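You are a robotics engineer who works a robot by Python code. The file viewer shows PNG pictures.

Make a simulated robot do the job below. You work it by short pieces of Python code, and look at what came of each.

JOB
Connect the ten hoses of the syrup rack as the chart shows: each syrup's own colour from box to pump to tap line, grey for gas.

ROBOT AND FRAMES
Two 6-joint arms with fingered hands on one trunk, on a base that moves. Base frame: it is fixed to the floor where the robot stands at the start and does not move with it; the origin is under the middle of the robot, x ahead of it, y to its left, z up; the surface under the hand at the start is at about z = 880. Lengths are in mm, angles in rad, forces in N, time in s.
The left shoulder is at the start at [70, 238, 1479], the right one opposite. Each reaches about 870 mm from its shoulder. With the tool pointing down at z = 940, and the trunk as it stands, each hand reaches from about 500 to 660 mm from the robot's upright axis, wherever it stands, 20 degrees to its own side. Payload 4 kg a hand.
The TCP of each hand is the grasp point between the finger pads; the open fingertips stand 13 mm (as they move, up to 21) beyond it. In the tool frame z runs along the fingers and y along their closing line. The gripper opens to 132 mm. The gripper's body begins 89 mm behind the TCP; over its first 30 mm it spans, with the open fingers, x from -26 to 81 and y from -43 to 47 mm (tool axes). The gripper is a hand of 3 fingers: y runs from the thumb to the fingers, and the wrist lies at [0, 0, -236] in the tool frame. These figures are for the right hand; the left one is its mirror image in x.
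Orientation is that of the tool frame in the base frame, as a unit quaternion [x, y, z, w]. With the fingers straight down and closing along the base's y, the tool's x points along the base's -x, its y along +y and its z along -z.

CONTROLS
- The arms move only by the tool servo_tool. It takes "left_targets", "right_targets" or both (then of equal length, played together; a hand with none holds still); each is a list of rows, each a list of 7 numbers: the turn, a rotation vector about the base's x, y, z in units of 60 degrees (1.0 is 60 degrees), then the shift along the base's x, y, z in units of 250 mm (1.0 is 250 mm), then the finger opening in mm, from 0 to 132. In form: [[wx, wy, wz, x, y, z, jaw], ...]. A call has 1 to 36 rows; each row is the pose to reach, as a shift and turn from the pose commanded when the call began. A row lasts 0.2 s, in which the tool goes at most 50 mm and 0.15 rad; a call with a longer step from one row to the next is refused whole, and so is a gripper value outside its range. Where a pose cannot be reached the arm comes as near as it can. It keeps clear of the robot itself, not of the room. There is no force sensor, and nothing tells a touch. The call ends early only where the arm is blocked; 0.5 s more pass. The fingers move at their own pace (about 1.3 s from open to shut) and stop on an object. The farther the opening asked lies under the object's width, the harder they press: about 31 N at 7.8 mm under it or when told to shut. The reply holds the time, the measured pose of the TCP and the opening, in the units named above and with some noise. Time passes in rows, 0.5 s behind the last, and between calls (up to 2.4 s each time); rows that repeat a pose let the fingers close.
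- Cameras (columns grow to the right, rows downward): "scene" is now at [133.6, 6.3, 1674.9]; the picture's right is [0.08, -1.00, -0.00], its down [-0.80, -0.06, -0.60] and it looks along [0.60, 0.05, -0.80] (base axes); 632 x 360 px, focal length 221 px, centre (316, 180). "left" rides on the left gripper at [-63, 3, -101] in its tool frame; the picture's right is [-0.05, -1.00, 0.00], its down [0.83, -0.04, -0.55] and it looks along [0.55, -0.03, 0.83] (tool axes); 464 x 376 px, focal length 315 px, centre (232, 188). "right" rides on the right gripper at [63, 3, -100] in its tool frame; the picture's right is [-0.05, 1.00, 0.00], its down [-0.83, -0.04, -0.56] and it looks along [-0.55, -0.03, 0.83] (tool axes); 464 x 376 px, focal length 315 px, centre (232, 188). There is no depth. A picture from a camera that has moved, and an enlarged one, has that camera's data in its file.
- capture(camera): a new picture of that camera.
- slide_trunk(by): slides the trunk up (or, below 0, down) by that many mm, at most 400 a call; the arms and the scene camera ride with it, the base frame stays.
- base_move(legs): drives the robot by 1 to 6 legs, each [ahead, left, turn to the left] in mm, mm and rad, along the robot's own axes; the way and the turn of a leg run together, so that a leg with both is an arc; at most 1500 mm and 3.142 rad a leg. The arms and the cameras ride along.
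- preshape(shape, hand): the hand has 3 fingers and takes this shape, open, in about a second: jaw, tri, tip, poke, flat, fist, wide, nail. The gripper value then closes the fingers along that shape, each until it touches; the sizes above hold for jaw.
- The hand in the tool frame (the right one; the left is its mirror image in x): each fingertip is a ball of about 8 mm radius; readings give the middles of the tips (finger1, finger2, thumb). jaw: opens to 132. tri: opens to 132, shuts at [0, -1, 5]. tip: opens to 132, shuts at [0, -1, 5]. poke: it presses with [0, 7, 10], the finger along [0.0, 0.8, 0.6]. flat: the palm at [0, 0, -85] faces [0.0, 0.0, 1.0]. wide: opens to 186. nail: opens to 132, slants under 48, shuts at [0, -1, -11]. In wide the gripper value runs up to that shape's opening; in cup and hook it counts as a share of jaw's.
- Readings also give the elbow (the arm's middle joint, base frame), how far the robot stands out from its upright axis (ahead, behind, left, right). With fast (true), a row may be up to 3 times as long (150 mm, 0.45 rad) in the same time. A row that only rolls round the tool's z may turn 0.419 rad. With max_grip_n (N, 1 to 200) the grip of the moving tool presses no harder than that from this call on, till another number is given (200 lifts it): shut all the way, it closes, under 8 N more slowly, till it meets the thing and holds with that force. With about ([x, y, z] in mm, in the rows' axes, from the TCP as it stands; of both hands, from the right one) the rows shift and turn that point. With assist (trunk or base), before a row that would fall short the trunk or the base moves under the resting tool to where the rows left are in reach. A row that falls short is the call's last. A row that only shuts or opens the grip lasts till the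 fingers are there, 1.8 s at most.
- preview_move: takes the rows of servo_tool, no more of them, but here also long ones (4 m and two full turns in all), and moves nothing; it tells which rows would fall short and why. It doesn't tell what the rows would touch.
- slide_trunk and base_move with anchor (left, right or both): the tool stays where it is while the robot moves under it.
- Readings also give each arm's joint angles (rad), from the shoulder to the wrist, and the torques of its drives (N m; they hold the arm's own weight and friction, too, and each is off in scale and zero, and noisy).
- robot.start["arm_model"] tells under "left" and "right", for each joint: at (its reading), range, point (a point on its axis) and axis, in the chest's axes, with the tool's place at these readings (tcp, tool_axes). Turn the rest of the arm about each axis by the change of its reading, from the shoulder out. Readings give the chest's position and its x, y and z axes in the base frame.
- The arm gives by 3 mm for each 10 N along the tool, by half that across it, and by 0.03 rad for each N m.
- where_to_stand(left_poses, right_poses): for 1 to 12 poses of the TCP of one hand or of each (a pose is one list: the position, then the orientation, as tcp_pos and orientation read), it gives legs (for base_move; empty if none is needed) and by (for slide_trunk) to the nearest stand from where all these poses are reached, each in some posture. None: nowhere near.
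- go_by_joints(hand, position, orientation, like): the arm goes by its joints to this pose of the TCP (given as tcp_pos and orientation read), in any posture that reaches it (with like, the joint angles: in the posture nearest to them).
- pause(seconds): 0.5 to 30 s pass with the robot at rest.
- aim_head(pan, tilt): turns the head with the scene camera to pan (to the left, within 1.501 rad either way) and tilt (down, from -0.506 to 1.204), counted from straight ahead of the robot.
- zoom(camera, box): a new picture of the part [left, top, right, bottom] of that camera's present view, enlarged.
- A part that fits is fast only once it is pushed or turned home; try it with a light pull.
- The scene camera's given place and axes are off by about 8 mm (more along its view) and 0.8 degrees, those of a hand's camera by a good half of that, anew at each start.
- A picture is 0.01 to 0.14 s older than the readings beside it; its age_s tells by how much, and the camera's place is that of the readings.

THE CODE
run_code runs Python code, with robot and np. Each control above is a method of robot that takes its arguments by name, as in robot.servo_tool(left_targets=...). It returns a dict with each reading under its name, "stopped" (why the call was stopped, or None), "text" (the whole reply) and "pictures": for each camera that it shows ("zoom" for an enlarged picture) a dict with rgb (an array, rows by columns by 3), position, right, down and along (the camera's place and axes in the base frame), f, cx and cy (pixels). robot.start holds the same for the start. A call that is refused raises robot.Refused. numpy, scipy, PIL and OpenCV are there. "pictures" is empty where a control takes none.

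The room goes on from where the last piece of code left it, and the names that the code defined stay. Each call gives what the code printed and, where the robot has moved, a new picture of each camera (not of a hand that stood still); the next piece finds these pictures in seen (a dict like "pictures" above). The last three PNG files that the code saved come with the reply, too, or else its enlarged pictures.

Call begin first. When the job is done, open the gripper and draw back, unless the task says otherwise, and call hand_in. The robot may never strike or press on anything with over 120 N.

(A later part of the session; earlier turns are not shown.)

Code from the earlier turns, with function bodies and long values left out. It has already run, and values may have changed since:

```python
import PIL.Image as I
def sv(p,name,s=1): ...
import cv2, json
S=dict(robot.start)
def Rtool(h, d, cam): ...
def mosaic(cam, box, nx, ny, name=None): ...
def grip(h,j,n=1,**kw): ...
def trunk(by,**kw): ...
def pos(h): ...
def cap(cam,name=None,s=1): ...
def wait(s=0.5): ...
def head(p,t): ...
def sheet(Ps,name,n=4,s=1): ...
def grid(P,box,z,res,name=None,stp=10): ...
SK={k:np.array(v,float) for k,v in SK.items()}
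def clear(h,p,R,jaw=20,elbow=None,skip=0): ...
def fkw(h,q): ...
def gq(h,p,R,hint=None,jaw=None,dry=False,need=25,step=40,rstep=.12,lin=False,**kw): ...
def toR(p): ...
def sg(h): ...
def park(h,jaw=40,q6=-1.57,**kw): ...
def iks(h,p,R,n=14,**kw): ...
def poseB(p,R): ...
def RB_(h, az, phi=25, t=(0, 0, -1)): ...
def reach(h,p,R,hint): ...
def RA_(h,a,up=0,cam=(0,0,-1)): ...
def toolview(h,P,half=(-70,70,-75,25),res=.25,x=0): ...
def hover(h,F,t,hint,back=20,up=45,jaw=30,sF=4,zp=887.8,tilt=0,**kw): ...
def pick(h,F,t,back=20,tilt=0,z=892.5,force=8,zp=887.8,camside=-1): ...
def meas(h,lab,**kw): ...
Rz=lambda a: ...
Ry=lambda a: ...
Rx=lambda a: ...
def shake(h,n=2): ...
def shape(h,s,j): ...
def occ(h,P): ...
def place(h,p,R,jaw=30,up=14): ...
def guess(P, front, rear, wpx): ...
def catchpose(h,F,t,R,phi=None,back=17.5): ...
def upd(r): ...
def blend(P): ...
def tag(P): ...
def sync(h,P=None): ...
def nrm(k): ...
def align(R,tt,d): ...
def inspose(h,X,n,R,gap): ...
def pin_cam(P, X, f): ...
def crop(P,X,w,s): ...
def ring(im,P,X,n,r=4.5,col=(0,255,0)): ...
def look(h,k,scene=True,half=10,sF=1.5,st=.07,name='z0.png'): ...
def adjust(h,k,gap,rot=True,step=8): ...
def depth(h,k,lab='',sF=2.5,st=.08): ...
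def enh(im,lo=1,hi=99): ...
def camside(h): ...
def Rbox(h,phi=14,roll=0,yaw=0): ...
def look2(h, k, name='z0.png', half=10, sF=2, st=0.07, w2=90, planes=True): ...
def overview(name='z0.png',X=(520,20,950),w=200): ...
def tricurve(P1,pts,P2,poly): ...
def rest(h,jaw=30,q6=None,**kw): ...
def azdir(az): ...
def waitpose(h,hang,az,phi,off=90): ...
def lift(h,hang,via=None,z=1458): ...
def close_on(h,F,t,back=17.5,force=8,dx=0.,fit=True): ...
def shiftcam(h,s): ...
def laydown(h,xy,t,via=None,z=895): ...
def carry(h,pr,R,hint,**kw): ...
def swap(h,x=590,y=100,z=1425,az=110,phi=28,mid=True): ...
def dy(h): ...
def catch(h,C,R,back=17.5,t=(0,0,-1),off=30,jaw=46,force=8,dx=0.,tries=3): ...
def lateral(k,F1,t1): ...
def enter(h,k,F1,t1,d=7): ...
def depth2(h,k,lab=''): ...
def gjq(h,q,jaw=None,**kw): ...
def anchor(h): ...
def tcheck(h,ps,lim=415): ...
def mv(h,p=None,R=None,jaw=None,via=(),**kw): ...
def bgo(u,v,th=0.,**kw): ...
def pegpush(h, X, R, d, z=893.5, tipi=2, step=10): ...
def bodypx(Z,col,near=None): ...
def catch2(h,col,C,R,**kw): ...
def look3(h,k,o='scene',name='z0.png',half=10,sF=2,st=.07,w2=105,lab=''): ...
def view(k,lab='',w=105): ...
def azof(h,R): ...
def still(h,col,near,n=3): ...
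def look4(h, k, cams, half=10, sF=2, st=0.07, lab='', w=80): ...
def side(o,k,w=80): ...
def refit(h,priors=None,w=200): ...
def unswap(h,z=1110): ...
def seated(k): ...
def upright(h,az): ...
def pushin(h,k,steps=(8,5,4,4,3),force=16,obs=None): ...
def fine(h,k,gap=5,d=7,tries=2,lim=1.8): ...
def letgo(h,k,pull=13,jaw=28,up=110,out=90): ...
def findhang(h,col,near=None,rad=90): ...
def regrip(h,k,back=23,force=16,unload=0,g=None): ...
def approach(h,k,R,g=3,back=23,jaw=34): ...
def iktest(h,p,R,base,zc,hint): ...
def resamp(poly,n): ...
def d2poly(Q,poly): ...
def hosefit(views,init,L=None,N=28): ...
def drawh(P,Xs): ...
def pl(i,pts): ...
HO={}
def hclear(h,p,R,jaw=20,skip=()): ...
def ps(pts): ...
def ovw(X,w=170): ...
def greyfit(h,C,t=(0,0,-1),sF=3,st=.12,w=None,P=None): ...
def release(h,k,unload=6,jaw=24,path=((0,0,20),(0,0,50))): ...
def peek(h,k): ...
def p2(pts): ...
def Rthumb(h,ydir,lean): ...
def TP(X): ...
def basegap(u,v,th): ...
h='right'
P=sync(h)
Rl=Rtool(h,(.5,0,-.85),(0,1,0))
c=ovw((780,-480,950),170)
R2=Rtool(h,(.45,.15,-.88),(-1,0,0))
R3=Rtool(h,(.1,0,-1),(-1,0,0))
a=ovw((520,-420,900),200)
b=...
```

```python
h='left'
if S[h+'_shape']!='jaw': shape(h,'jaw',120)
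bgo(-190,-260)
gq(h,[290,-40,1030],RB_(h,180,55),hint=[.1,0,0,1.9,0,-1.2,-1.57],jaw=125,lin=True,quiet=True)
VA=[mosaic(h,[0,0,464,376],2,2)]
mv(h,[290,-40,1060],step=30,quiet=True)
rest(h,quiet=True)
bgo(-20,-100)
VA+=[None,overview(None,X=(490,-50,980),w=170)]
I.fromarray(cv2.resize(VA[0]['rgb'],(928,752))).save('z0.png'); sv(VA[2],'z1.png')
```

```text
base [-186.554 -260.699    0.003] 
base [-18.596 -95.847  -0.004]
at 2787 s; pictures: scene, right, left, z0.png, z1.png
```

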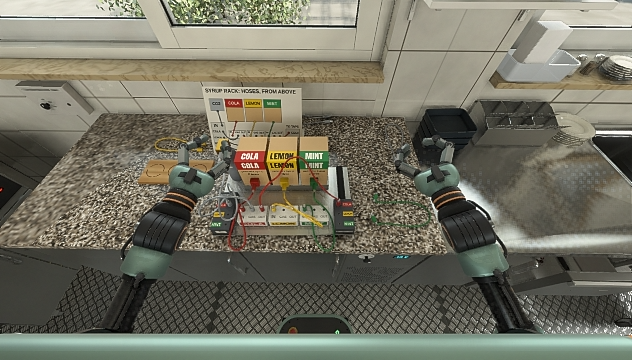

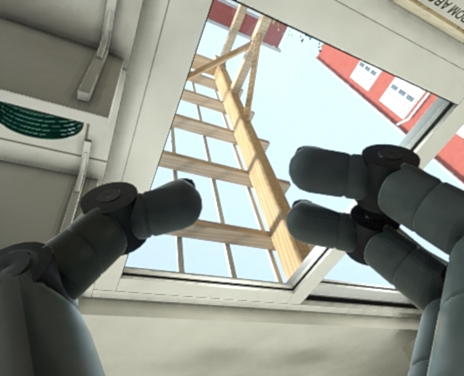

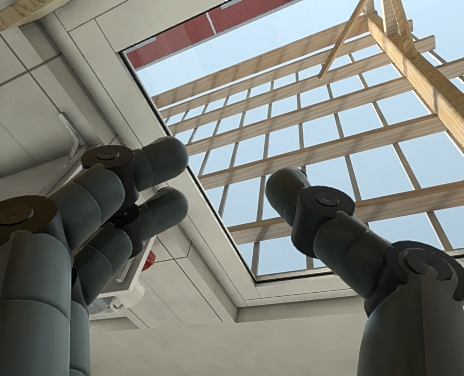

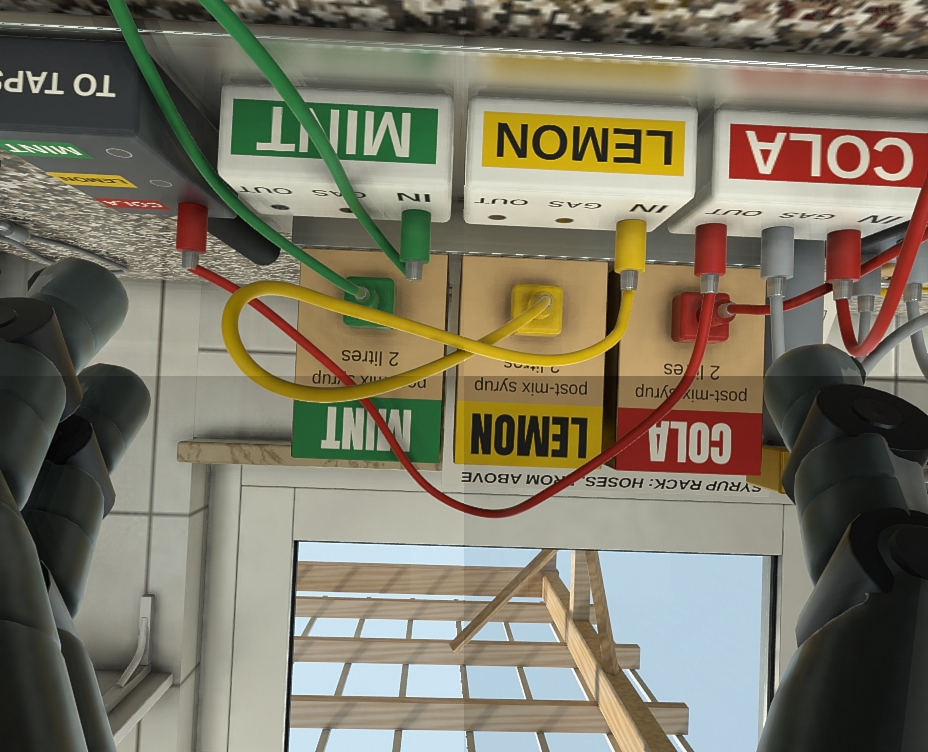

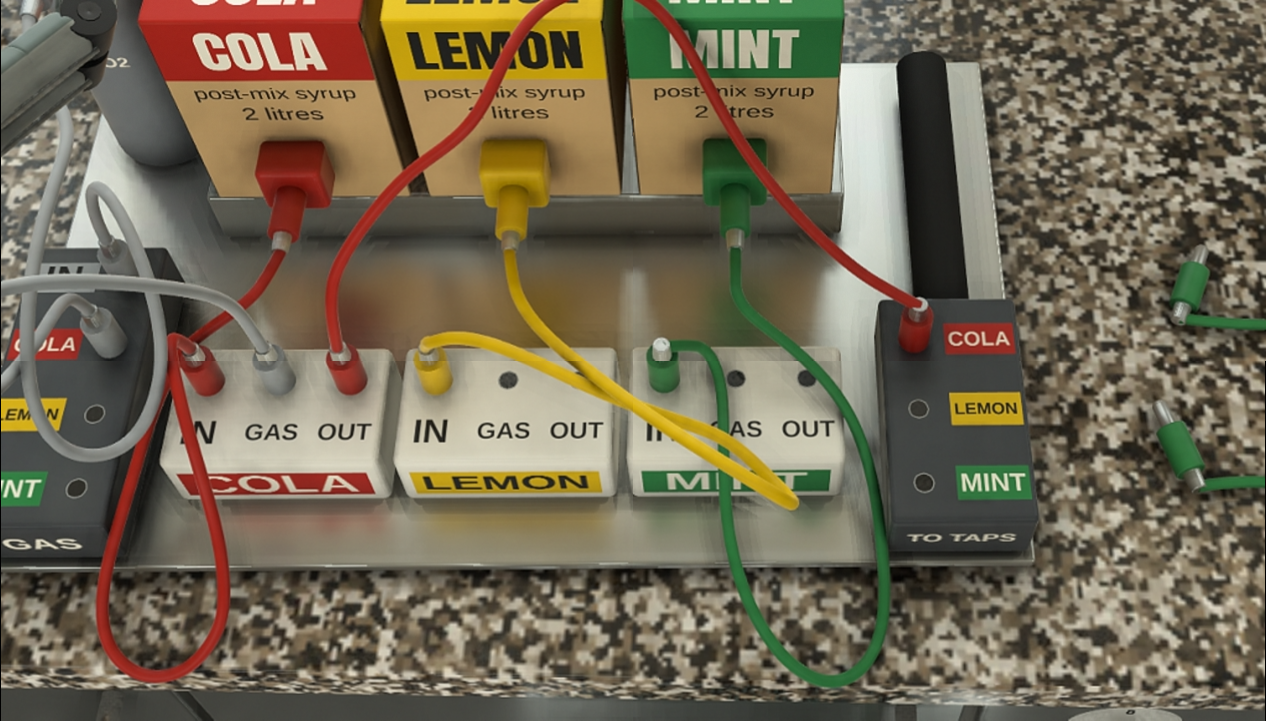

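```python
def p0(pts): return (VA[0],np.array(pts,float)*VA[0]['rgb'].shape[1]/928)
HO['yL']=hosefit([p0([(543,303),(500,332),(440,367),(370,390),(310,393),(260,375),(232,335),(240,297),(280,289),(350,310),(430,335),(500,354),(560,362),(605,348),(625,320),(629,290)]),
 p2([(511,252),(518,300),(555,345),(620,397),(700,448),(760,488),(793,503),(780,472),(735,432),(680,415),(620,398),(560,372),(500,346),(455,337),(428,346)])],
 [(558,18,968),(520,5,985),(470,-40,1015),(420,-100,1025),(410,-125,1000),(440,-90,985),(470,-30,1000),(490,30,1010),(503,56,970)])
HO['nM']=hosefit([p0([(362,293),(300,252),(225,195),(170,120),(120,0)]),p0([(207,0),(280,80),(330,150),(360,215),(405,270)]),
 p2([(735,250),(742,305),(790,350),(840,400),(870,470),(885,580),(870,655),(830,682),(775,655),(738,570),(725,460),(720,380),(705,350),(672,344)])],
 [(559,-96,968),(525,-110,955),(470,-160,935),(400,-165,905),(360,-135,890),(400,-95,905),(470,-85,940),(500,-80,960),(504,-59,970)],L=465)
HO['rT']=hosefit([p0([(709,295),(700,350),(660,415),(600,462),(540,500),(495,513),(450,498),(410,460),(370,405),(320,345),(260,305),(195,268)]),
 p2([(340,345),(335,280),(360,225),(410,170),(470,120),(500,70),(550,10)]),p2([(655,0),(700,70),(750,160),(800,220),(860,268),(920,302)])],HO['rT'])
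for k_ in ('yL','nM','rT'): print(k_,np.round(HO[k_][::2]).astype(int).tolist())
for hh,k,azs in (('right','Lgas',(-100,-115,-130,-145)),('left','Lgas',(100,115,130,145)),('right','Lout',(-100,-115,-130)),('left','Lout',(100,115,130))):
  for az in azs:
      R=RB_(hh,az,26); p=SK[k]+[0,0,18]-R.apply([0,2.5,4.5]); print(hh,k,az,clear(hh,p,R,10),hclear(hh,p,R,10,skip=('rC','co2')))
```

```text
len 470.0 rms 0.5
len 473.0 rms 0.5
len 491.0 rms 0.6
yL [[558, 18, 968], [526, 8, 979], [497, -9, 992], [472, -29, 1007], [449, -52, 1021], [435, -83, 1030], [419, -113, 1025], [412, -123, 997], [430, -96, 993], [447, -67, 999], [463, -36, 1005], [476, -5, 1010], [487, 27, 1007], [495, 50, 985]]
nM [[559, -96, 968], [526, -105, 965], [505, -130, 952], [484, -153, 936], [456, -166, 919], [428, -170, 898], [396, -168, 886], [367, -151, 892], [369, -121, 909], [396, -104, 921], [430, -97, 926], [465, -93, 931], [499, -90, 937], [511, -70, 958]]
rT [[502, 96, 970], [499, 89, 1004], [519, 81, 1033], [535, 59, 1057], [545, 33, 1080], [565, 9, 1097], [594, -11, 1106], [621, -34, 1103], [628, -61, 1082], [610, -80, 1056], [589, -98, 1031], [570, -117, 1007], [552, -143, 988], [538, -172, 972]]
right Lgas -100 (4.0, 'pumps', 0) {'yL': (-6, 9, [529, 9, 978])}
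right Lgas -115 (4.0, 'pumps', 0) {'yL': (-3, 9, [523, 6, 980])}
right Lgas -130 (4.0, 'pumps', 0) {'yL': (-19, 17, [442, -65, 1026])}
right Lgas -145 (1.3, 'f_Lin', 3) {'yL': (0, 3, [498, 52, 980]), 'nM': (20, 10, [504, -59, 970])}
left Lgas 100 (4.0, 'pumps', 0) {'rT': (-15, 13, [528, 71, 1045]), 'gC': (-14, 17, [495, 136, 1026]), 'yL': (11, 9, [537, 11, 976])}
left Lgas 115 (4.0, 'pumps', 0) {'rT': (-4, 13, [524, 75, 1040]), 'gC': (7, 16, [449, 161, 1120]), 'yL': (11, 5, [475, -5, 1010])}
left Lgas 130 (2.5, 'f_Lin', 9) {'rT': (-6, 11, [516, 83, 1027]), 'gC': (17, 16, [447, 163, 1122]), 'yL': (3, 5, [472, -12, 1009])}
left Lgas 145 (-3.9, 'f_Lin', 9) {'rT': (1, 11, [511, 86, 1021]), 'yL': (-5, 5, [469, -19, 1008])}
right Lout -100 (4.0, 'pumps', 0) {'yL': (-8, 6, [452, -50, 1019]), 'nM': (24, 9, [504, -59, 970])}
right Lout -115 (4.0, 'pumps', 0) {'yL': (-11, 6, [454, -47, 1018]), 'nM': (17, 9, [504, -59, 970])}
right Lout -130 (4.0, 'pumps', 0) {'yL': (-15, 17, [429, -98, 1031]), 'nM': (10, 9, [504, -59, 970])}
left Lout 100 (4.0, 'pumps', 0) {'rT': (-4, 17, [504, 88, 1011]), 'gC': (19, 17, [496, 135, 1022]), 'yL': (-1, 9, [526, 8, 979]), 'nM': (23, 1, [504, -59, 970])}
left Lout 115 (4.0, 'pumps', 0) {'rT': (8, 13, [535, 57, 1059]), 'yL': (-4, 9, [526, 8, 979]), 'nM': (21, 1, [504, -59, 970])}
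left Lout 130 (4.0, 'pumps', 0) {'rT': (21, 13, [534, 60, 1056]), 'yL': (-9, 5, [459, -45, 1004]), 'nM': (16, 3, [504, -59, 970])}
at 2787 s; pictures: none, as the robot has not moved
```

```python
def umax(th,gap=18): return basegap(0,0,th)[0]-gap
for th in (1.1,1.3,1.45,1.57):
  for bv in (-450,-550,-650):
    b=(umax(th),bv,th); out=[]
    for zc in (1330,1250):
      for cam in (-1,1):
        q,e,el=iktest('right',[965,-463,877],Rtool('right',(0,0,-1),(cam,0,0)),b,zc,[.5,1,0,.8,.5,-1.5,-1.5 if cam<0 else 1.5]); out.append((zc,cam,e,q.tolist() if e<1 else '',el.tolist() if e<1 else ''))
    print(b,out[0],out[2])
```

```text
(64, -450, 1.1) (1330, -1, np.float64(34.6), '', '') (1250, -1, np.float64(19.9), '', '')
(64, -550, 1.1) (1330, -1, np.float64(42.4), '', '') (1250, -1, np.float64(27.7), '', '')
(64, -650, 1.1) (1330, -1, np.float64(59.8), '', '') (1250, -1, np.float64(45.0), '', '')
(91, -450, 1.3) (1330, -1, np.float64(14.8), '', '') (1250, -1, np.float64(0.1), [0.51, 1.26, 0.0, 0.19, 1.0, -1.4, -1.52], [655.0, -453.0, 1182.0])
(91, -550, 1.3) (1330, -1, np.float64(17.8), '', '') (1250, -1, np.float64(3.2), '', '')
(91, -650, 1.3) (1330, -1, np.float64(30.8), '', '') (1250, -1, np.float64(16.2), '', '')
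(118, -450, 1.45) (1330, -1, np.float64(1.8), '', '') (1250, -1, np.float64(11.8), '', '')
(118, -550, 1.45) (1330, -1, np.float64(0.9), [0.23, 1.19, 0.0, 0.19, 1.26, -1.25, -1.4], [666.0, -484.0, 1221.0]) (1250, -1, np.float64(5.4), '', '')
(118, -650, 1.45) (1330, -1, np.float64(10.5), '', '') (1250, -1, np.float64(0.0), [0.38, 1.23, 0.0, 0.47, 1.08, -1.46, -1.12], [672.0, -574.0, 1162.0])
(144, -450, 1.57) (1330, -1, np.float64(6.5), '', '') (1250, -1, np.float64(21.4), '', '')
(144, -550, 1.57) (1330, -1, np.float64(0.0), [-1.09, 1.42, 0.0, 0.66, 2.54, -0.93, -1.35], [700.0, -505.0, 1282.0]) (1250, -1, np.float64(23.4), '', '')
(144, -650, 1.57) (1330, -1, np.float64(0.0), [-0.2, 1.25, 0.0, 0.49, 1.6, -1.2, -1.11], [688.0, -566.0, 1227.0]) (1250, -1, np.float64(11.1), '', '')
at 2787 s; pictures: none, as the robot has not moved
```

```python
h='right'
Rp=Rtool(h,(np.sin(.14),0,-np.cos(.14)),(-1,0,0))
print(iktest(h,[950,-463,877],Rp,(72,-470,1.2),1290,[.5,1,0,.8,.5,-1.5,-1.5]),iktest(h,[950,-463,930],Rp,(72,-470,1.2),1290,[.5,1,0,.8,.5,-1.5,-1.5]),basegap(72,-470,1.2))
bgo(-10,-470,0); bgo(-10,-470,1.2); bgo(72,-470,1.2)
head(-1.1,.954)
print(pos('left'),pos('right'),S['right_elbow'],S['left_elbow'])
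```

```text
(array([ 0.21,  1.18,  0.  ,  0.64,  1.12, -1.26, -1.21]), np.float64(0.0), array([ 618., -544., 1178.])) (array([ 0.01,  1.34,  0.  ,  0.8 ,  1.33, -1.29, -1.11]), np.float64(0.0), array([ 624., -571., 1217.])) (22, -216, -768)
base [  -1.606 -476.609    0.011] 
base [ -16.913 -464.43     1.207] 
base [  75.25  -475.316    1.198] 
[  29.806  109.593 1279.8  ] [ 503.088  -69.68  1279.8  ] [525.8, -530.0, 1201.8] [-219.1, -383.0, 1198.3]
at 2797 s; pictures: scene, right, left
```

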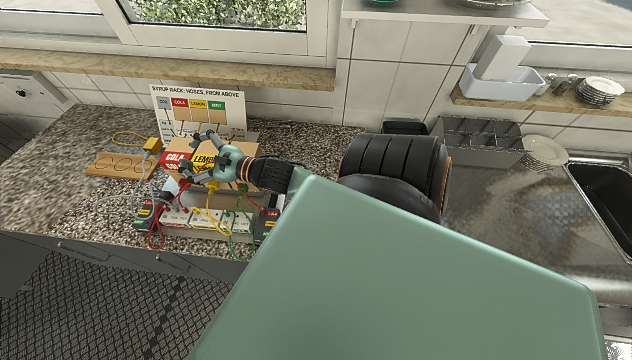

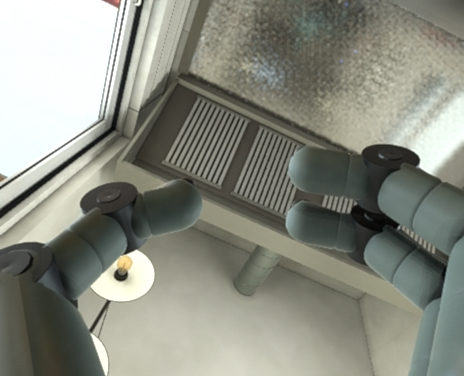

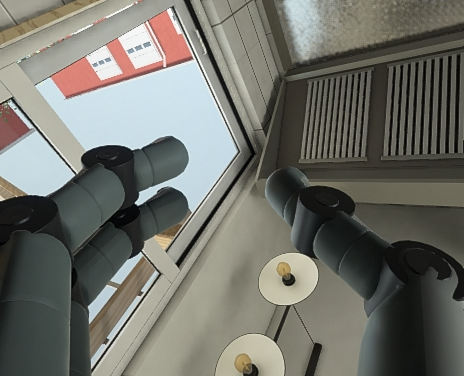

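```python
trunk(-70)
q=gq(h,[930,-463,1050],Rp,hint=[0,1.3,0,.8,1.3,-1.3,-1.1],jaw=26,dry=True)
gq(h,[930,-463,1050],Rp,hint=[0,1.3,0,.8,1.3,-1.3,-1.1],jaw=26,need=20)
trunk(-120); print(pos(h),S['right_elbow'],pos('left'))
mv(h,[950,-463,922],Rp,step=15)
P=sync(h); grid(P,[880,1060,-580,-400],883,.4,'z0.png',stp=20); None
```

```text
chest [151.5, -452.0, 1408.5] None
Traceback (most recent call last):
  File "code348", line 2, in <module>
    q=gq(h,[930,-463,1050],Rp,hint=[0,1.3,0,.8,1.3,-1.3,-1.1],jaw=26,dry=True)
  File "code31", line 35, in gq
    if e>1: raise Short('no ik %s %.1f'%(q1,e))
            ^^^^^^^^^^^^^^^^^^^^^^^^^^^^^^^^^^^
Short: no ik [-0.483  1.571  0.     0.952  1.786 -1.07  -1.012] 1.9
at 2798 s; pictures: scene, right, left
```

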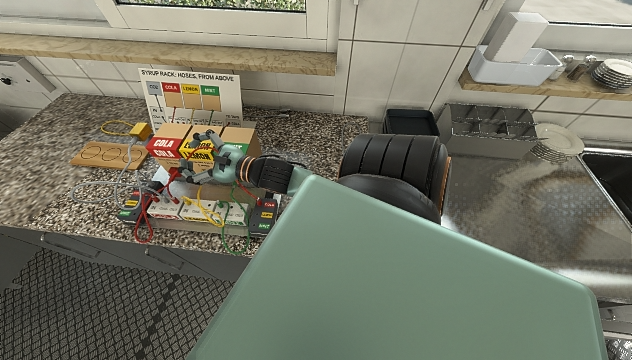

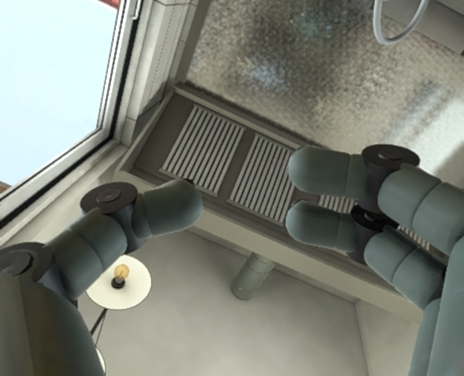

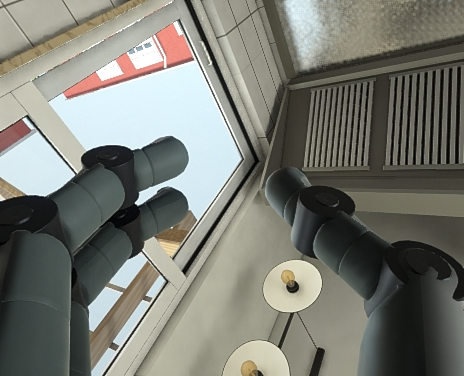

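```python
for bv in (-520,-560,-600):
  for X in ([950,-463,877],[950,-463,925],[920,-463,925]):
    print(bv,X,iktest(h,X,Rp,(75,bv,1.2),1290,[.5,1,0,.8,.5,-1.5,-1.5]))
```

```text
-520 [950, -463, 877] (array([ 0.45,  1.08,  0.  ,  0.58,  0.87, -1.32, -1.19]), np.float64(0.0), array([ 618., -552., 1167.]))
-520 [950, -463, 925] (array([ 0.36,  1.17,  0.  ,  0.74,  0.98, -1.41, -1.11]), np.float64(0.0), array([ 623., -578., 1185.]))
-520 [920, -463, 925] (array([-0.06,  1.35,  0.  ,  1.01,  1.33, -1.29, -0.9 ]), np.float64(0.0), array([ 622., -627., 1218.]))
-560 [950, -463, 877] (array([ 0.66,  0.99,  0.  ,  0.46,  0.68, -1.32, -1.21]), np.float64(0.0), array([ 618., -551., 1170.]))
-560 [950, -463, 925] (array([ 0.57,  1.07,  0.  ,  0.66,  0.77, -1.45, -1.13]), np.float64(0.0), array([ 622., -578., 1176.]))
-560 [920, -463, 925] (array([ 0.24,  1.18,  0.  ,  0.96,  1.03, -1.44, -0.92]), np.float64(0.0), array([ 619., -630., 1179.]))
-600 [950, -463, 877] (array([ 0.96,  0.9 ,  0.  ,  0.19,  0.43, -1.23, -1.26]), np.float64(1.7), array([ 620., -540., 1200.]))
-600 [950, -463, 925] (array([ 0.78,  0.97,  0.  ,  0.53,  0.57, -1.45, -1.15]), np.float64(0.0), array([ 621., -574., 1182.]))
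-600 [920, -463, 925] (array([ 0.46,  1.05,  0.  ,  0.88,  0.81, -1.51, -0.95]), np.float64(0.0), array([ 616., -627., 1160.]))
at 2798 s; pictures: none, as the robot has not moved
```

```python
bgo(75,-555,1.2)
gq(h,[940,-463,1045],Rp,hint=[.5,1.1,0,.8,.8,-1.4,-1.1],jaw=26,need=20)
trunk(-120); print(pos(h),S['right_elbow'],pos('left'))
mv(h,[948,-463,920],Rp,step=15)
P=sync(h); grid(P,[880,1060,-580,-400],883,.4,'z0.png',stp=20); None
```

```text
base [  74.901 -556.562    1.204] 
right q1 [ 0.427  1.11   0.     0.795  0.881 -1.463 -1.044] rows 23 clear (-10.5, 'boxes', 3) hands 403.5 min [ 527.708 -463.     997.484] max [ 940.439 -139.413 1180.848]
Traceback (most recent call last):
  File "code350", line 2, in <module>
    gq(h,[940,-463,1045],Rp,hint=[.5,1.1,0,.8,.8,-1.4,-1.1],jaw=26,need=20)
    ~~^^^^^^^^^^^^^^^^^^^^^^^^^^^^^^^^^^^^^^^^^^^^^^^^^^^^^^^^^^^^^^^^^^^^^
  File "code31", line 50, in gq
    if cl[0]<need or hd<15: raise Short('clearance')
                            ^^^^^^^^^^^^^^^^^^^^^^^^
Short: clearance
at 2800 s; pictures: scene, right, left
```

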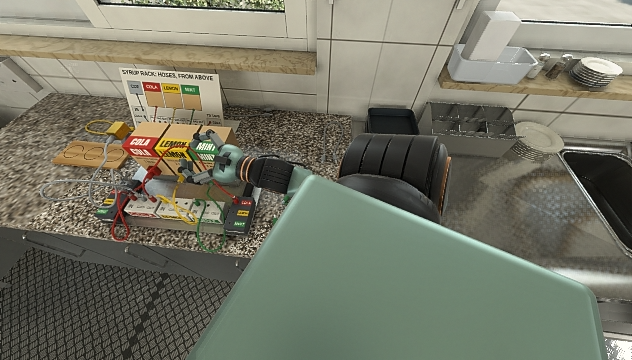

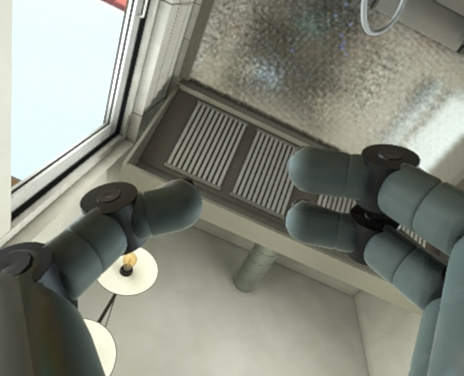

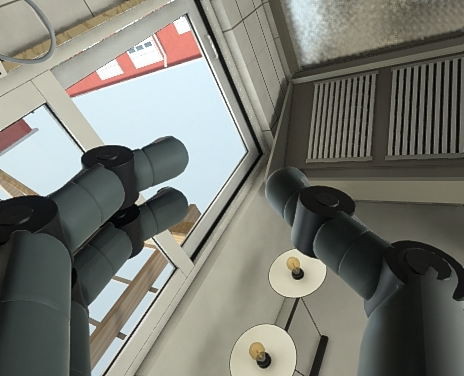

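```python
qm=[.1,1.1,0,1.7,.6,-.9,-1.3]; pm,Rm,el=fkw(h,qm); print(pm,el)
gq(h,pm,Rm,hint=qm,jaw=26,dry=True)
gq(h,pm,Rm,hint=qm,jaw=26,need=30)
gq(h,[940,-463,1045],Rp,hint=[.5,1.1,0,.8,.8,-1.4,-1.1],jaw=26,need=20)
trunk(-120); print(pos(h),S['right_elbow'],pos('left'))
mv(h,[948,-463,920],Rp,step=15)
P=sync(h); grid(P,[880,1060,-580,-400],883,.4,'z0.png',stp=20); None
```

```text
[ 840.291 -198.737 1169.769] [ 604.927 -638.154 1267.918]
right q1 [ 0.1  1.1  0.   1.7  0.6 -0.9 -1.3] rows 12 clear (23.8, 'boxes', 2) hands 402.7 min [ 526.608 -198.737 1134.551] max [ 840.291 -133.817 1189.157]
right q1 [ 0.1  1.1  0.   1.7  0.6 -0.9 -1.3] rows 12 clear (23.8, 'boxes', 2) hands 402.7 min [ 526.608 -198.737 1134.551] max [ 840.291 -133.817 1189.157]
Traceback (most recent call last):
  File "code351", line 3, in <module>
    gq(h,pm,Rm,hint=qm,jaw=26,need=30)
    ~~^^^^^^^^^^^^^^^^^^^^^^^^^^^^^^^^
  File "code31", line 50, in gq
    if cl[0]<need or hd<15: raise Short('clearance')
                            ^^^^^^^^^^^^^^^^^^^^^^^^
Short: clearance
at 2800 s; pictures: none, as the robot has not moved
```

```python
qm=[.1,1.2,0,1.7,.6,-.55,-1.3]; pm,Rm,el=fkw(h,qm); print(pm,el)
gq(h,pm,Rm,hint=qm,jaw=26,need=40)
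gq(h,[940,-463,1045],Rp,hint=[.5,1.1,0,.8,.8,-1.4,-1.1],jaw=26,need=20)
trunk(-120); print(pos(h),S['right_elbow'],pos('left'))
mv(h,[948,-463,920],Rp,step=15)
P=sync(h); grid(P,[880,1060,-580,-400],883,.4,'z0.png',stp=20); None
```

```text
[ 841.666 -158.343 1263.523] [ 616.071 -645.678 1296.998]
right [ 839.313 -156.991 1262.9  ] q [ 0.068  1.243  0.     1.723  0.579 -0.541 -1.232] gap 24.8
right q1 [ 0.404  1.123  0.     0.813  0.905 -1.462 -1.034] rows 17 clear (6.5, 'shelf', 16) hands 688.8 min [ 866.655 -463.    1045.   ] max [ 987.999 -173.119 1251.33 ]
Traceback (most recent call last):
  File "code352", line 3, in <module>
    gq(h,[940,-463,1045],Rp,hint=[.5,1.1,0,.8,.8,-1.4,-1.1],jaw=26,need=20)
    ~~^^^^^^^^^^^^^^^^^^^^^^^^^^^^^^^^^^^^^^^^^^^^^^^^^^^^^^^^^^^^^^^^^^^^^
  File "code31", line 50, in gq
    if cl[0]<need or hd<15: raise Short('clearance')
                            ^^^^^^^^^^^^^^^^^^^^^^^^
Short: clearance
at 2804 s; pictures: scene, right
```

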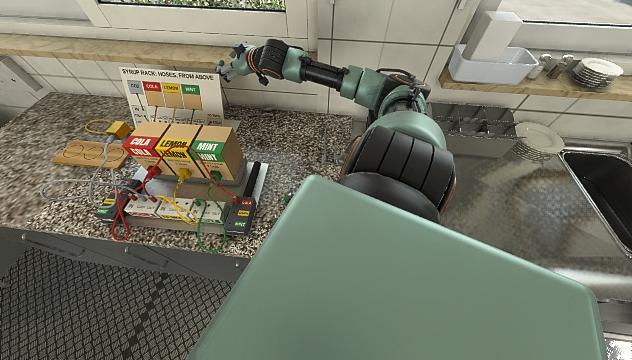

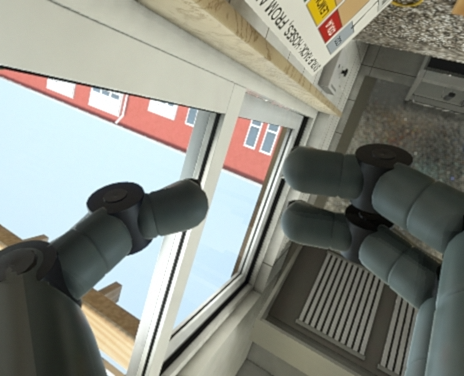

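```python
trunk(-65)
gq(h,[940,-463,985],Rp,hint=[.5,1.1,0,.8,.8,-1.4,-1.1],jaw=26,need=20)
trunk(-55); print(pos(h),S['right_elbow'],pos('left'))
mv(h,[948,-463,920],Rp,step=15)
P=sync(h); grid(P,[880,1060,-580,-400],883,.4,'z0.png',stp=20); None
```

```text
chest [167.1, -531.7, 1347.3] None
right [ 940.579 -462.676  983.3  ] q [ 0.389  1.133  0.     0.824  0.918 -1.461 -1.03 ] gap 24.8
chest [166.5, -530.2, 1288.7] None
[ 940.119 -463.005  930.3  ] [712.6, -496.6, 1174.5] [  33.204   28.331 1090.7  ]
right [ 947.27  -463.283  919.3  ] q [ 0.473  1.098  0.     0.731  0.855 -1.445 -1.082] gap 24.8
at 2811 s; pictures: scene, right, left, z0.png
```

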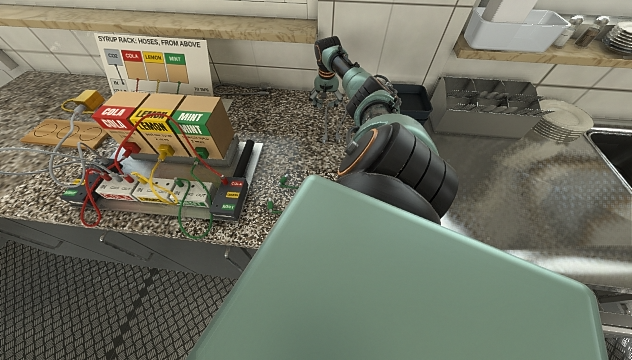

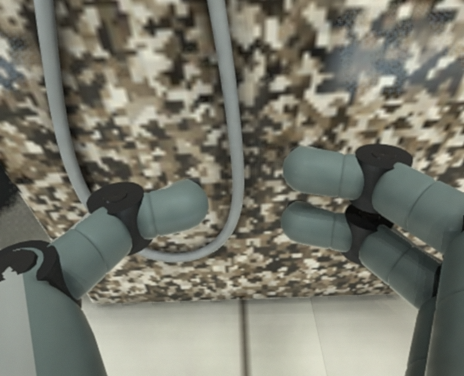

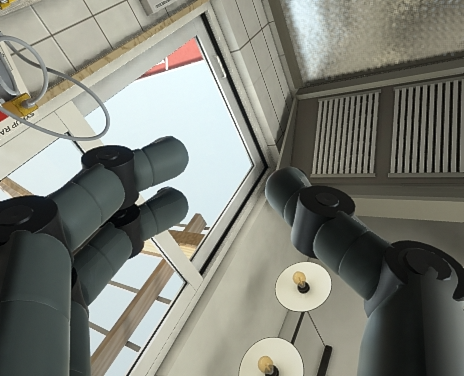

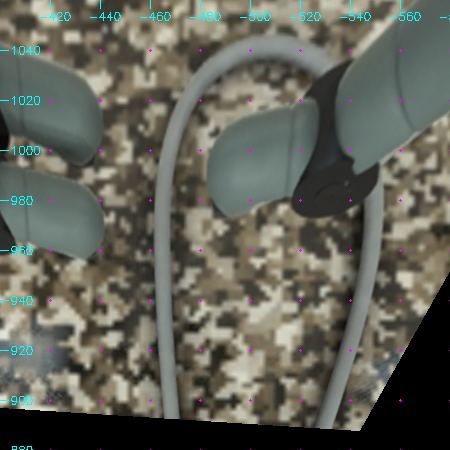

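```python
Rp=Rtool(h,(np.sin(.1),0,-np.cos(.1)),(-1,0,0)); p=np.array([947,-465,878.])
mv(h,p,Rp,via=[(p+[0,0,10],Rp,None)],step=10)
grip(h,0,n=5,max_grip_n=6); print(S[h+'_finger_gap'],S[h+'_fingertips']); a=cap(h)['rgb']
mv(h,p+[-3,0,40],step=8); print(S[h+'_finger_gap'],S[h+'_fingertips'])
sheet([a,cap(h)['rgb']],'z0.png',2)
```

```text
right [ 947.566 -463.333  878.4  ] q [ 0.66   1.005  0.     0.459  0.702 -1.361 -1.229] gap 25.2
0.0 [[11.9, 5.3, -9.6], [-11.7, 5.8, -10.1], [0.6, -11.1, -10.8]]
right [ 944.097 -465.29   919.3  ] q [ 0.552  1.077  0.     0.653  0.808 -1.48  -1.143] gap 0.0
0.0 [[11.9, 5.3, -9.6], [-11.7, 5.8, -10.1], [0.6, -11.1, -10.8]]
at 2816 s; pictures: scene, right, z0.png
```

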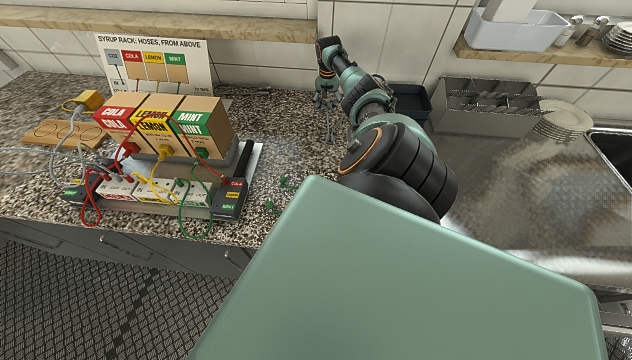

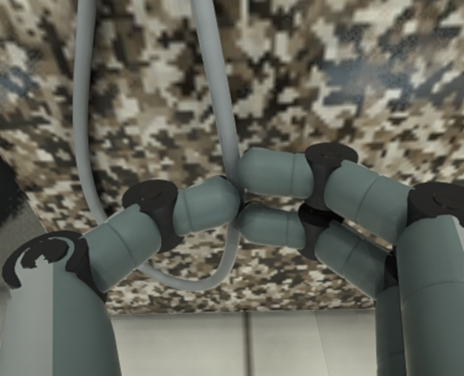

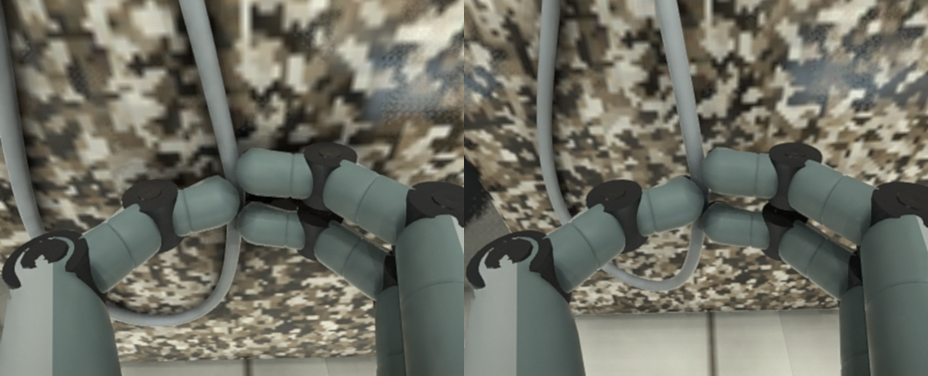

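```python
trunk(70)
R1=Rtool(h,(.1,.6,-.8),(-1,0,0))
gq(h,[740,-400,1070],R1,hint=[.1,.9,0,1.5,.9,-1,-1],lin=True,step=18,rstep=.08,need=15)
trunk(120); print(S[h+'_fingertips'])
R2=Rtool(h,(0,1,-.25),(-1,0,0))
for b in ((72,-556,1.2),(-10,-556,1.2),(-10,-520,.8),(-10,-470,.4),(0,-400,0)):
    print(b,iktest(h,[620,-370,1330],R2,b,1480,[.3,.6,0,1.8,1,-1,-.9]))
```

```text
chest [166.8, -530.9, 1358.2] None
Traceback (most recent call last):
  File "code355", line 3, in <module>
    gq(h,[740,-400,1070],R1,hint=[.1,.9,0,1.5,.9,-1,-1],lin=True,step=18,rstep=.08,need=15)
    ~~^^^^^^^^^^^^^^^^^^^^^^^^^^^^^^^^^^^^^^^^^^^^^^^^^^^^^^^^^^^^^^^^^^^^^^^^^^^^^^^^^^^^^
  File "code31", line 35, in gq
    if e>1: raise Short('no ik %s %.1f'%(q1,e))
            ^^^^^^^^^^^^^^^^^^^^^^^^^^^^^^^^^^^
Short: no ik [-0.313  1.571  0.     1.281  2.163 -1.134 -0.924] 107.8
at 2818 s; pictures: scene, right, left
```

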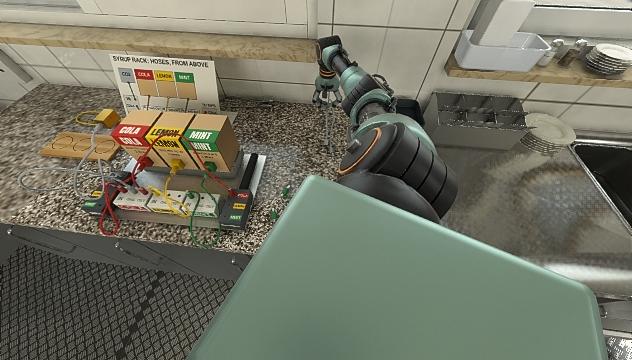

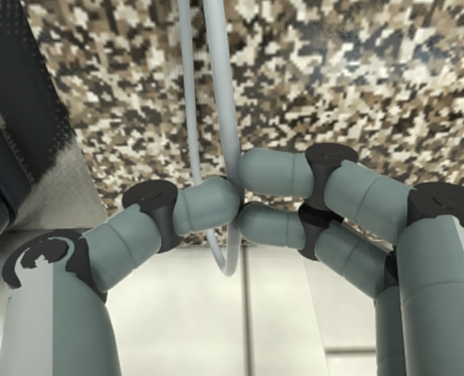

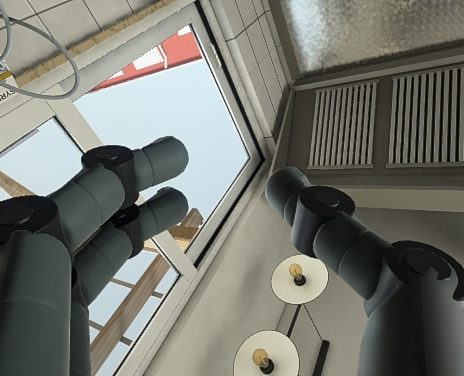

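```python
Rv=Rtool(h,(.2,.1,-1),(-1,0,0))
for b,X in (((-10,-556,1.2),(820,-400,989)),((-10,-556,1.2),(780,-370,989)),((-10,-520,.9),(780,-370,989)),((-10,-450,.6),(780,-370,989)),((-10,-400,.45),(720,-400,1000)),((0,-300,.2),(680,-420,1000))):
    print(b,X,iktest(h,X,Rv,b,1358,[.4,.8,0,1,.6,-1.4,-1.1]))
```

```text
(-10, -556, 1.2) (820, -400, 989) (array([ 0.23,  1.13,  0.  ,  1.1 ,  1.01, -1.37, -0.78]), np.float64(0.0), array([ 530., -625., 1231.]))
(-10, -556, 1.2) (780, -370, 989) (array([ 0.16,  1.12,  0.  ,  1.28,  0.99, -1.4 , -0.62]), np.float64(0.0), array([ 525., -632., 1224.]))
(-10, -520, 0.9) (780, -370, 989) (array([ 0.67,  0.57,  0.  ,  1.1 ,  0.41, -1.61, -0.93]), np.float64(0.0), array([ 476., -569., 1166.]))
(-10, -450, 0.6) (780, -370, 989) (array([ 0.91,  0.24,  0.  ,  0.83,  0.16, -1.54, -1.13]), np.float64(0.0), array([ 446., -521., 1191.]))
(-10, -400, 0.45) (720, -400, 1000) (array([ 0.72,  0.17,  0.  ,  1.23,  0.16, -1.73, -1.17]), np.float64(0.0), array([ 391., -533., 1141.]))
(0, -300, 0.2) (680, -420, 1000) (array([ 0.67,  0.06,  0.  ,  1.33,  0.12, -1.79, -1.36]), np.float64(0.0), array([ 339., -495., 1126.]))
at 2818 s; pictures: none, as the robot has not moved
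```

```python
mv(h,[930,-420,1000],step=15,quiet=True)
bgo(-10,-556,1.2)
mv(h,[790,-385,1010],Rv,step=15,quiet=True)
bgo(-10,-450,.6,anchor='right'); head(0,.954)
mv(h,[720,-410,1040],Rv,step=15,quiet=True)
bgo(10,-260,0,anchor='right')
trunk(121); print(pos(h),S[h+'_fingertips'])
I.fromarray(ovw((780,-450,950),220)).save('z0.png')
```

```text
base [  -9.684 -549.472    1.197] 
base [  -8.547 -451.326    0.596] 
base [   9.295 -261.377   -0.002] 
chest [57.1, -256.3, 1477.5] None
[ 722.957 -412.55  1158.8  ] [[11.5, 5.9, -9.9], [-11.7, 5.8, -10.1], [0.6, -11.1, -10.8]]
at 2845 s; pictures: scene, right, left, z0.png
```

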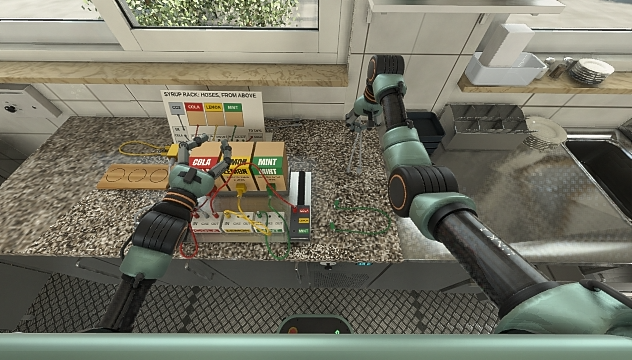

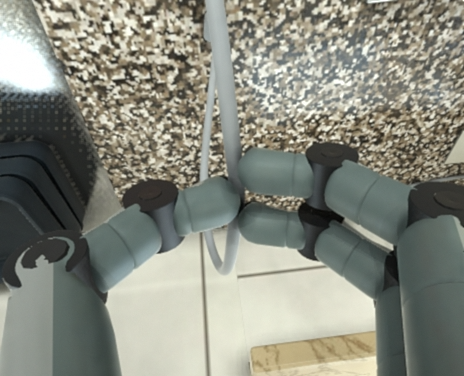

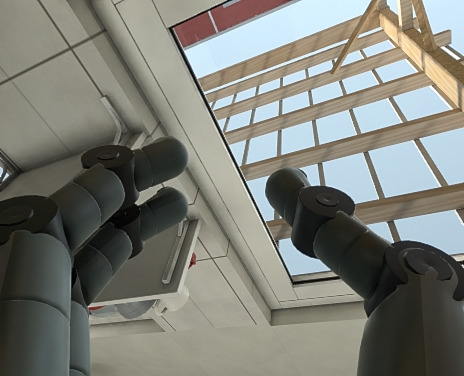

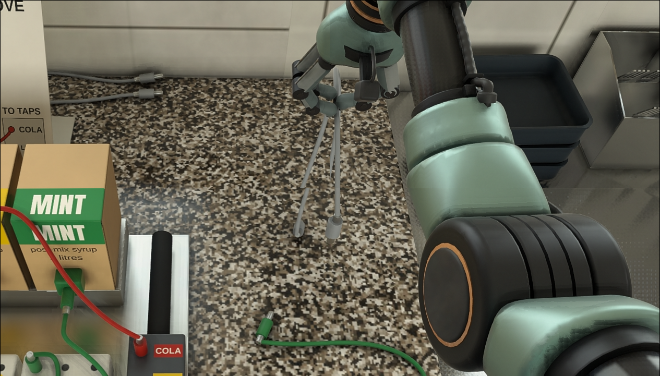

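```python
R2=Rtool(h,(0,1,-.15),(-1,0,0))
gq(h,[640,-350,1300],R2,hint=[.6,.1,0,1.5,1.3,-1.5,-.9],lin=True,step=16,rstep=.07,need=15)
mv(h,[600,-340,1400],step=12); wait(1); print(S[h+'_fingertips'])
a=ovw((600,-350,1150),260)
rest('left',quiet=True) if False else None
I.fromarray(a).save('z0.png')
```

```text
right [ 639.466 -352.623 1301.6  ] q [ 0.789  0.171  0.     1.061  1.576 -1.693 -1.302] gap 0.0
right [ 598.627 -339.132 1398.4  ] q [ 0.775  0.183  0.     1.422  1.628 -1.682 -0.951] gap 0.0
[[12.1, 5.1, -9.5], [-11.7, 5.8, -10.1], [0.6, -11.1, -10.8]]
at 2857 s; pictures: scene, right, z0.png
```

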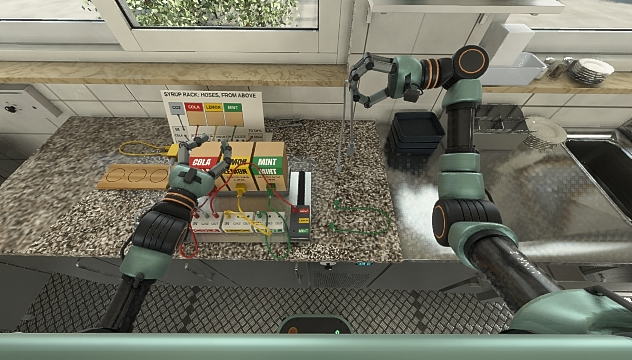

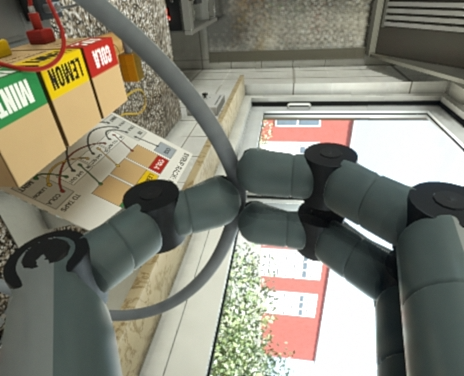

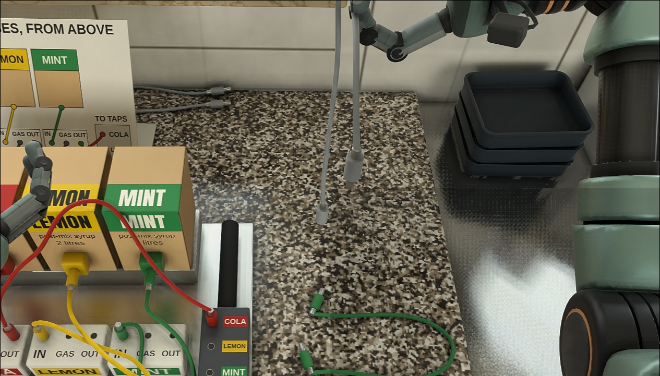

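```python
qm=[-.6,1.0,0,2.2,0,0,-1.57]; pm,Rm,el=fkw('left',qm); print(pm,el)
gq('left',pm,Rm,hint=qm,need=60)
overview('z0.png',X=(480,220,990),w=170); None
```

```text
[ 482.855   -8.747 1191.209] [   8.756  244.721 1319.213]
left [ 483.038   -8.658 1191.8  ] q [-0.6    0.972  0.     2.189 -1.03   0.021 -0.56 ] gap 31.5
at 2865 s; pictures: scene, left, z0.png
```

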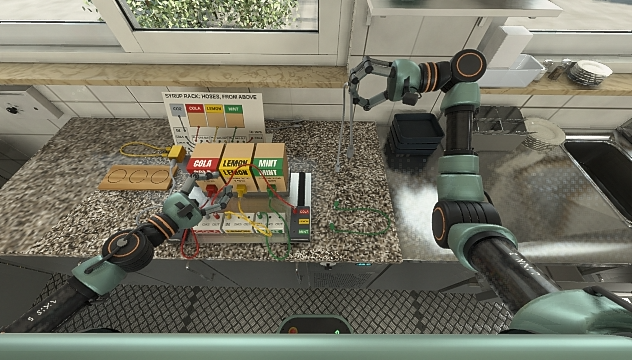

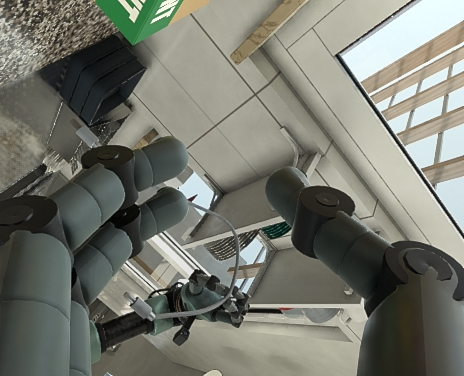

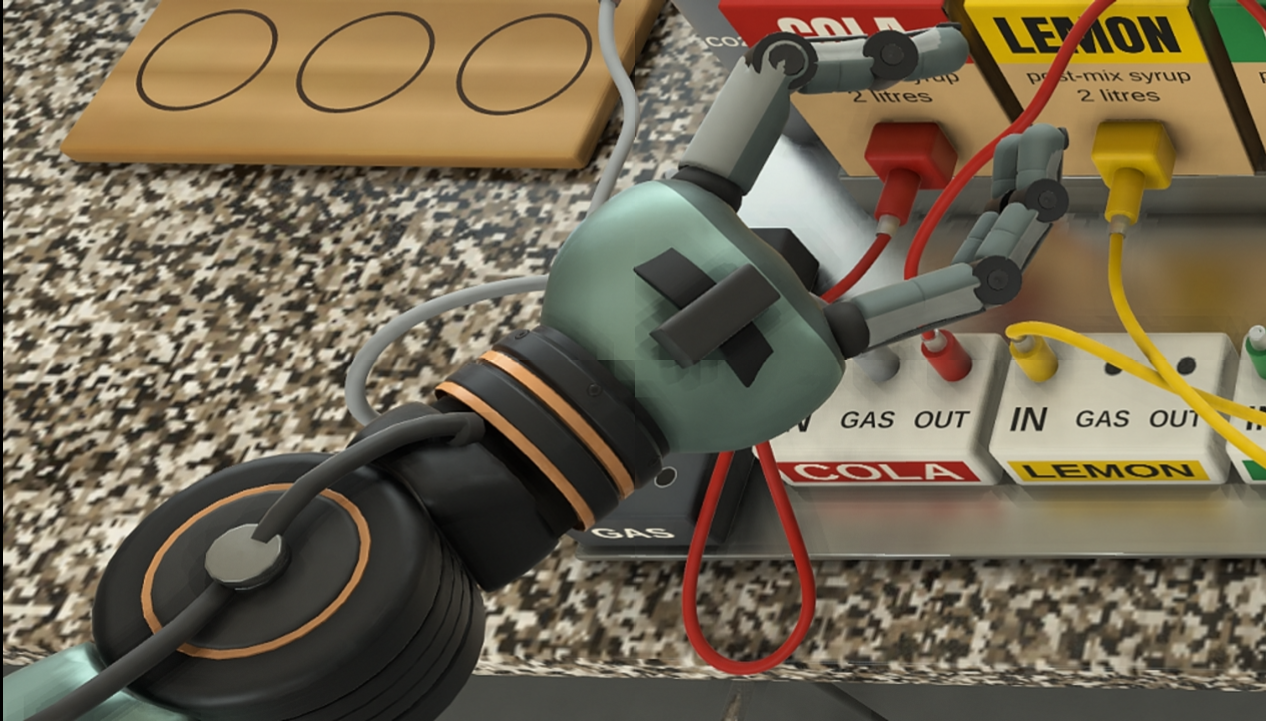

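```python
bgo(-150,-215)
gq('left',[270,170,1090],RB_('left',190,62),hint=[-.1,.3,0,2,0,-.9,-1.57],jaw=125,lin=True,need=40)
VA=[mosaic('left',[0,0,464,376],2,2),None,overview(None,X=(480,220,1010),w=170)]
I.fromarray(cv2.resize(VA[0]['rgb'],(928,752))).save('z0.png'); sv(VA[2],'z1.png')
```

```text
base [-141.811 -216.041    0.001] 
left [ 324.386   43.104 1186.3  ] q [-0.613  0.949  0.     2.19  -1.018 -0.002 -0.557]  left hand out of reach, approached as far as the arm can: row 1 (row 1: the arm can't take that pose from this posture; short by 8.0 mm and 0.052 rad)
Traceback (most recent call last):
  File "code360", line 2, in <module>
    gq('left',[270,170,1090],RB_('left',190,62),hint=[-.1,.3,0,2,0,-.9,-1.57],jaw=125,lin=True,need=40)
    ~~^^^^^^^^^^^^^^^^^^^^^^^^^^^^^^^^^^^^^^^^^^^^^^^^^^^^^^^^^^^^^^^^^^^^^^^^^^^^^^^^^^^^^^^^^^^^^^^^^
  File "code31", line 51, in gq
    return mv(h,via=[(a,b,j) for a,b,_ in W[:-1]],p=p,R=R,jaw=j,step=49,rstep=.149,**kw)
  File "code125", line 14, in mv
    tcheck(h,[np.array(w[0],float) for w in list(via)+[(p,)] if w[0] is not None]+[pos(h)]); return _mv0(h,p,R,jaw,via=via,**kw)
                                                                                                    ~~~~^^^^^^^^^^^^^^^^^^^^^^^^
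  File "code19", line 42, in mv
    print(h,pos(h),'q',np.array(S[h+'_joint angles']),r['stopped'] or '',*short(r)); raise Short('stopped')
                                                                                     ^^^^^^^^^^^^^^^^^^^^^^
Short: stopped
at 2870 s; pictures: scene, right, left
```

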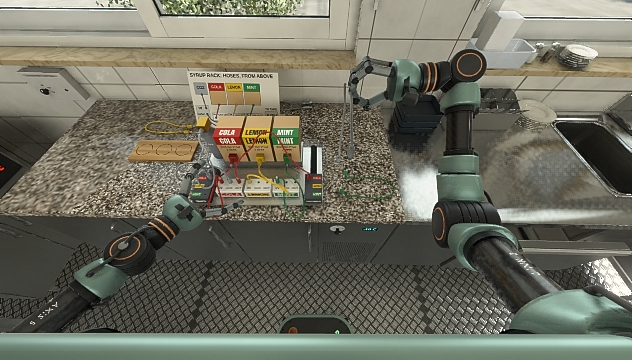

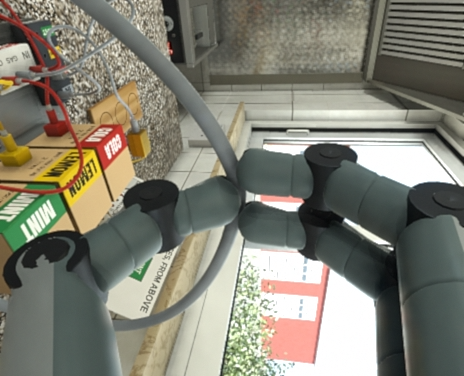

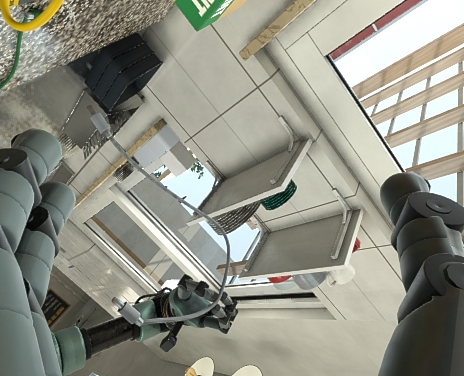

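```python
q=np.array(S['left_joint angles']); q[5]=-.45; pm,Rm,el=fkw('left',q); print(pm)
gq('left',pm,Rm,hint=q,need=40)
gq('left',[270,170,1090],RB_('left',190,62),hint=[-.1,.3,0,2,0,-.9,-1.57],jaw=125,lin=True,need=40)
VA=[mosaic('left',[0,0,464,376],2,2),None,overview(None,X=(480,220,1010),w=170)]
I.fromarray(cv2.resize(VA[0]['rgb'],(928,752))).save('z0.png'); sv(VA[2],'z1.png')
```

```text
[ 353.717  141.326 1210.992]
left [ 351.842  142.241 1212.9  ] q [-0.637  0.991  0.     2.199 -1.049 -0.482 -0.497] gap 126.5
left [ 271.151  170.275 1089.   ] q [-0.77   0.81   0.     2.224 -0.517 -0.641 -0.241] gap 126.5
at 2885 s; pictures: scene, left, z0.png, z1.png
```

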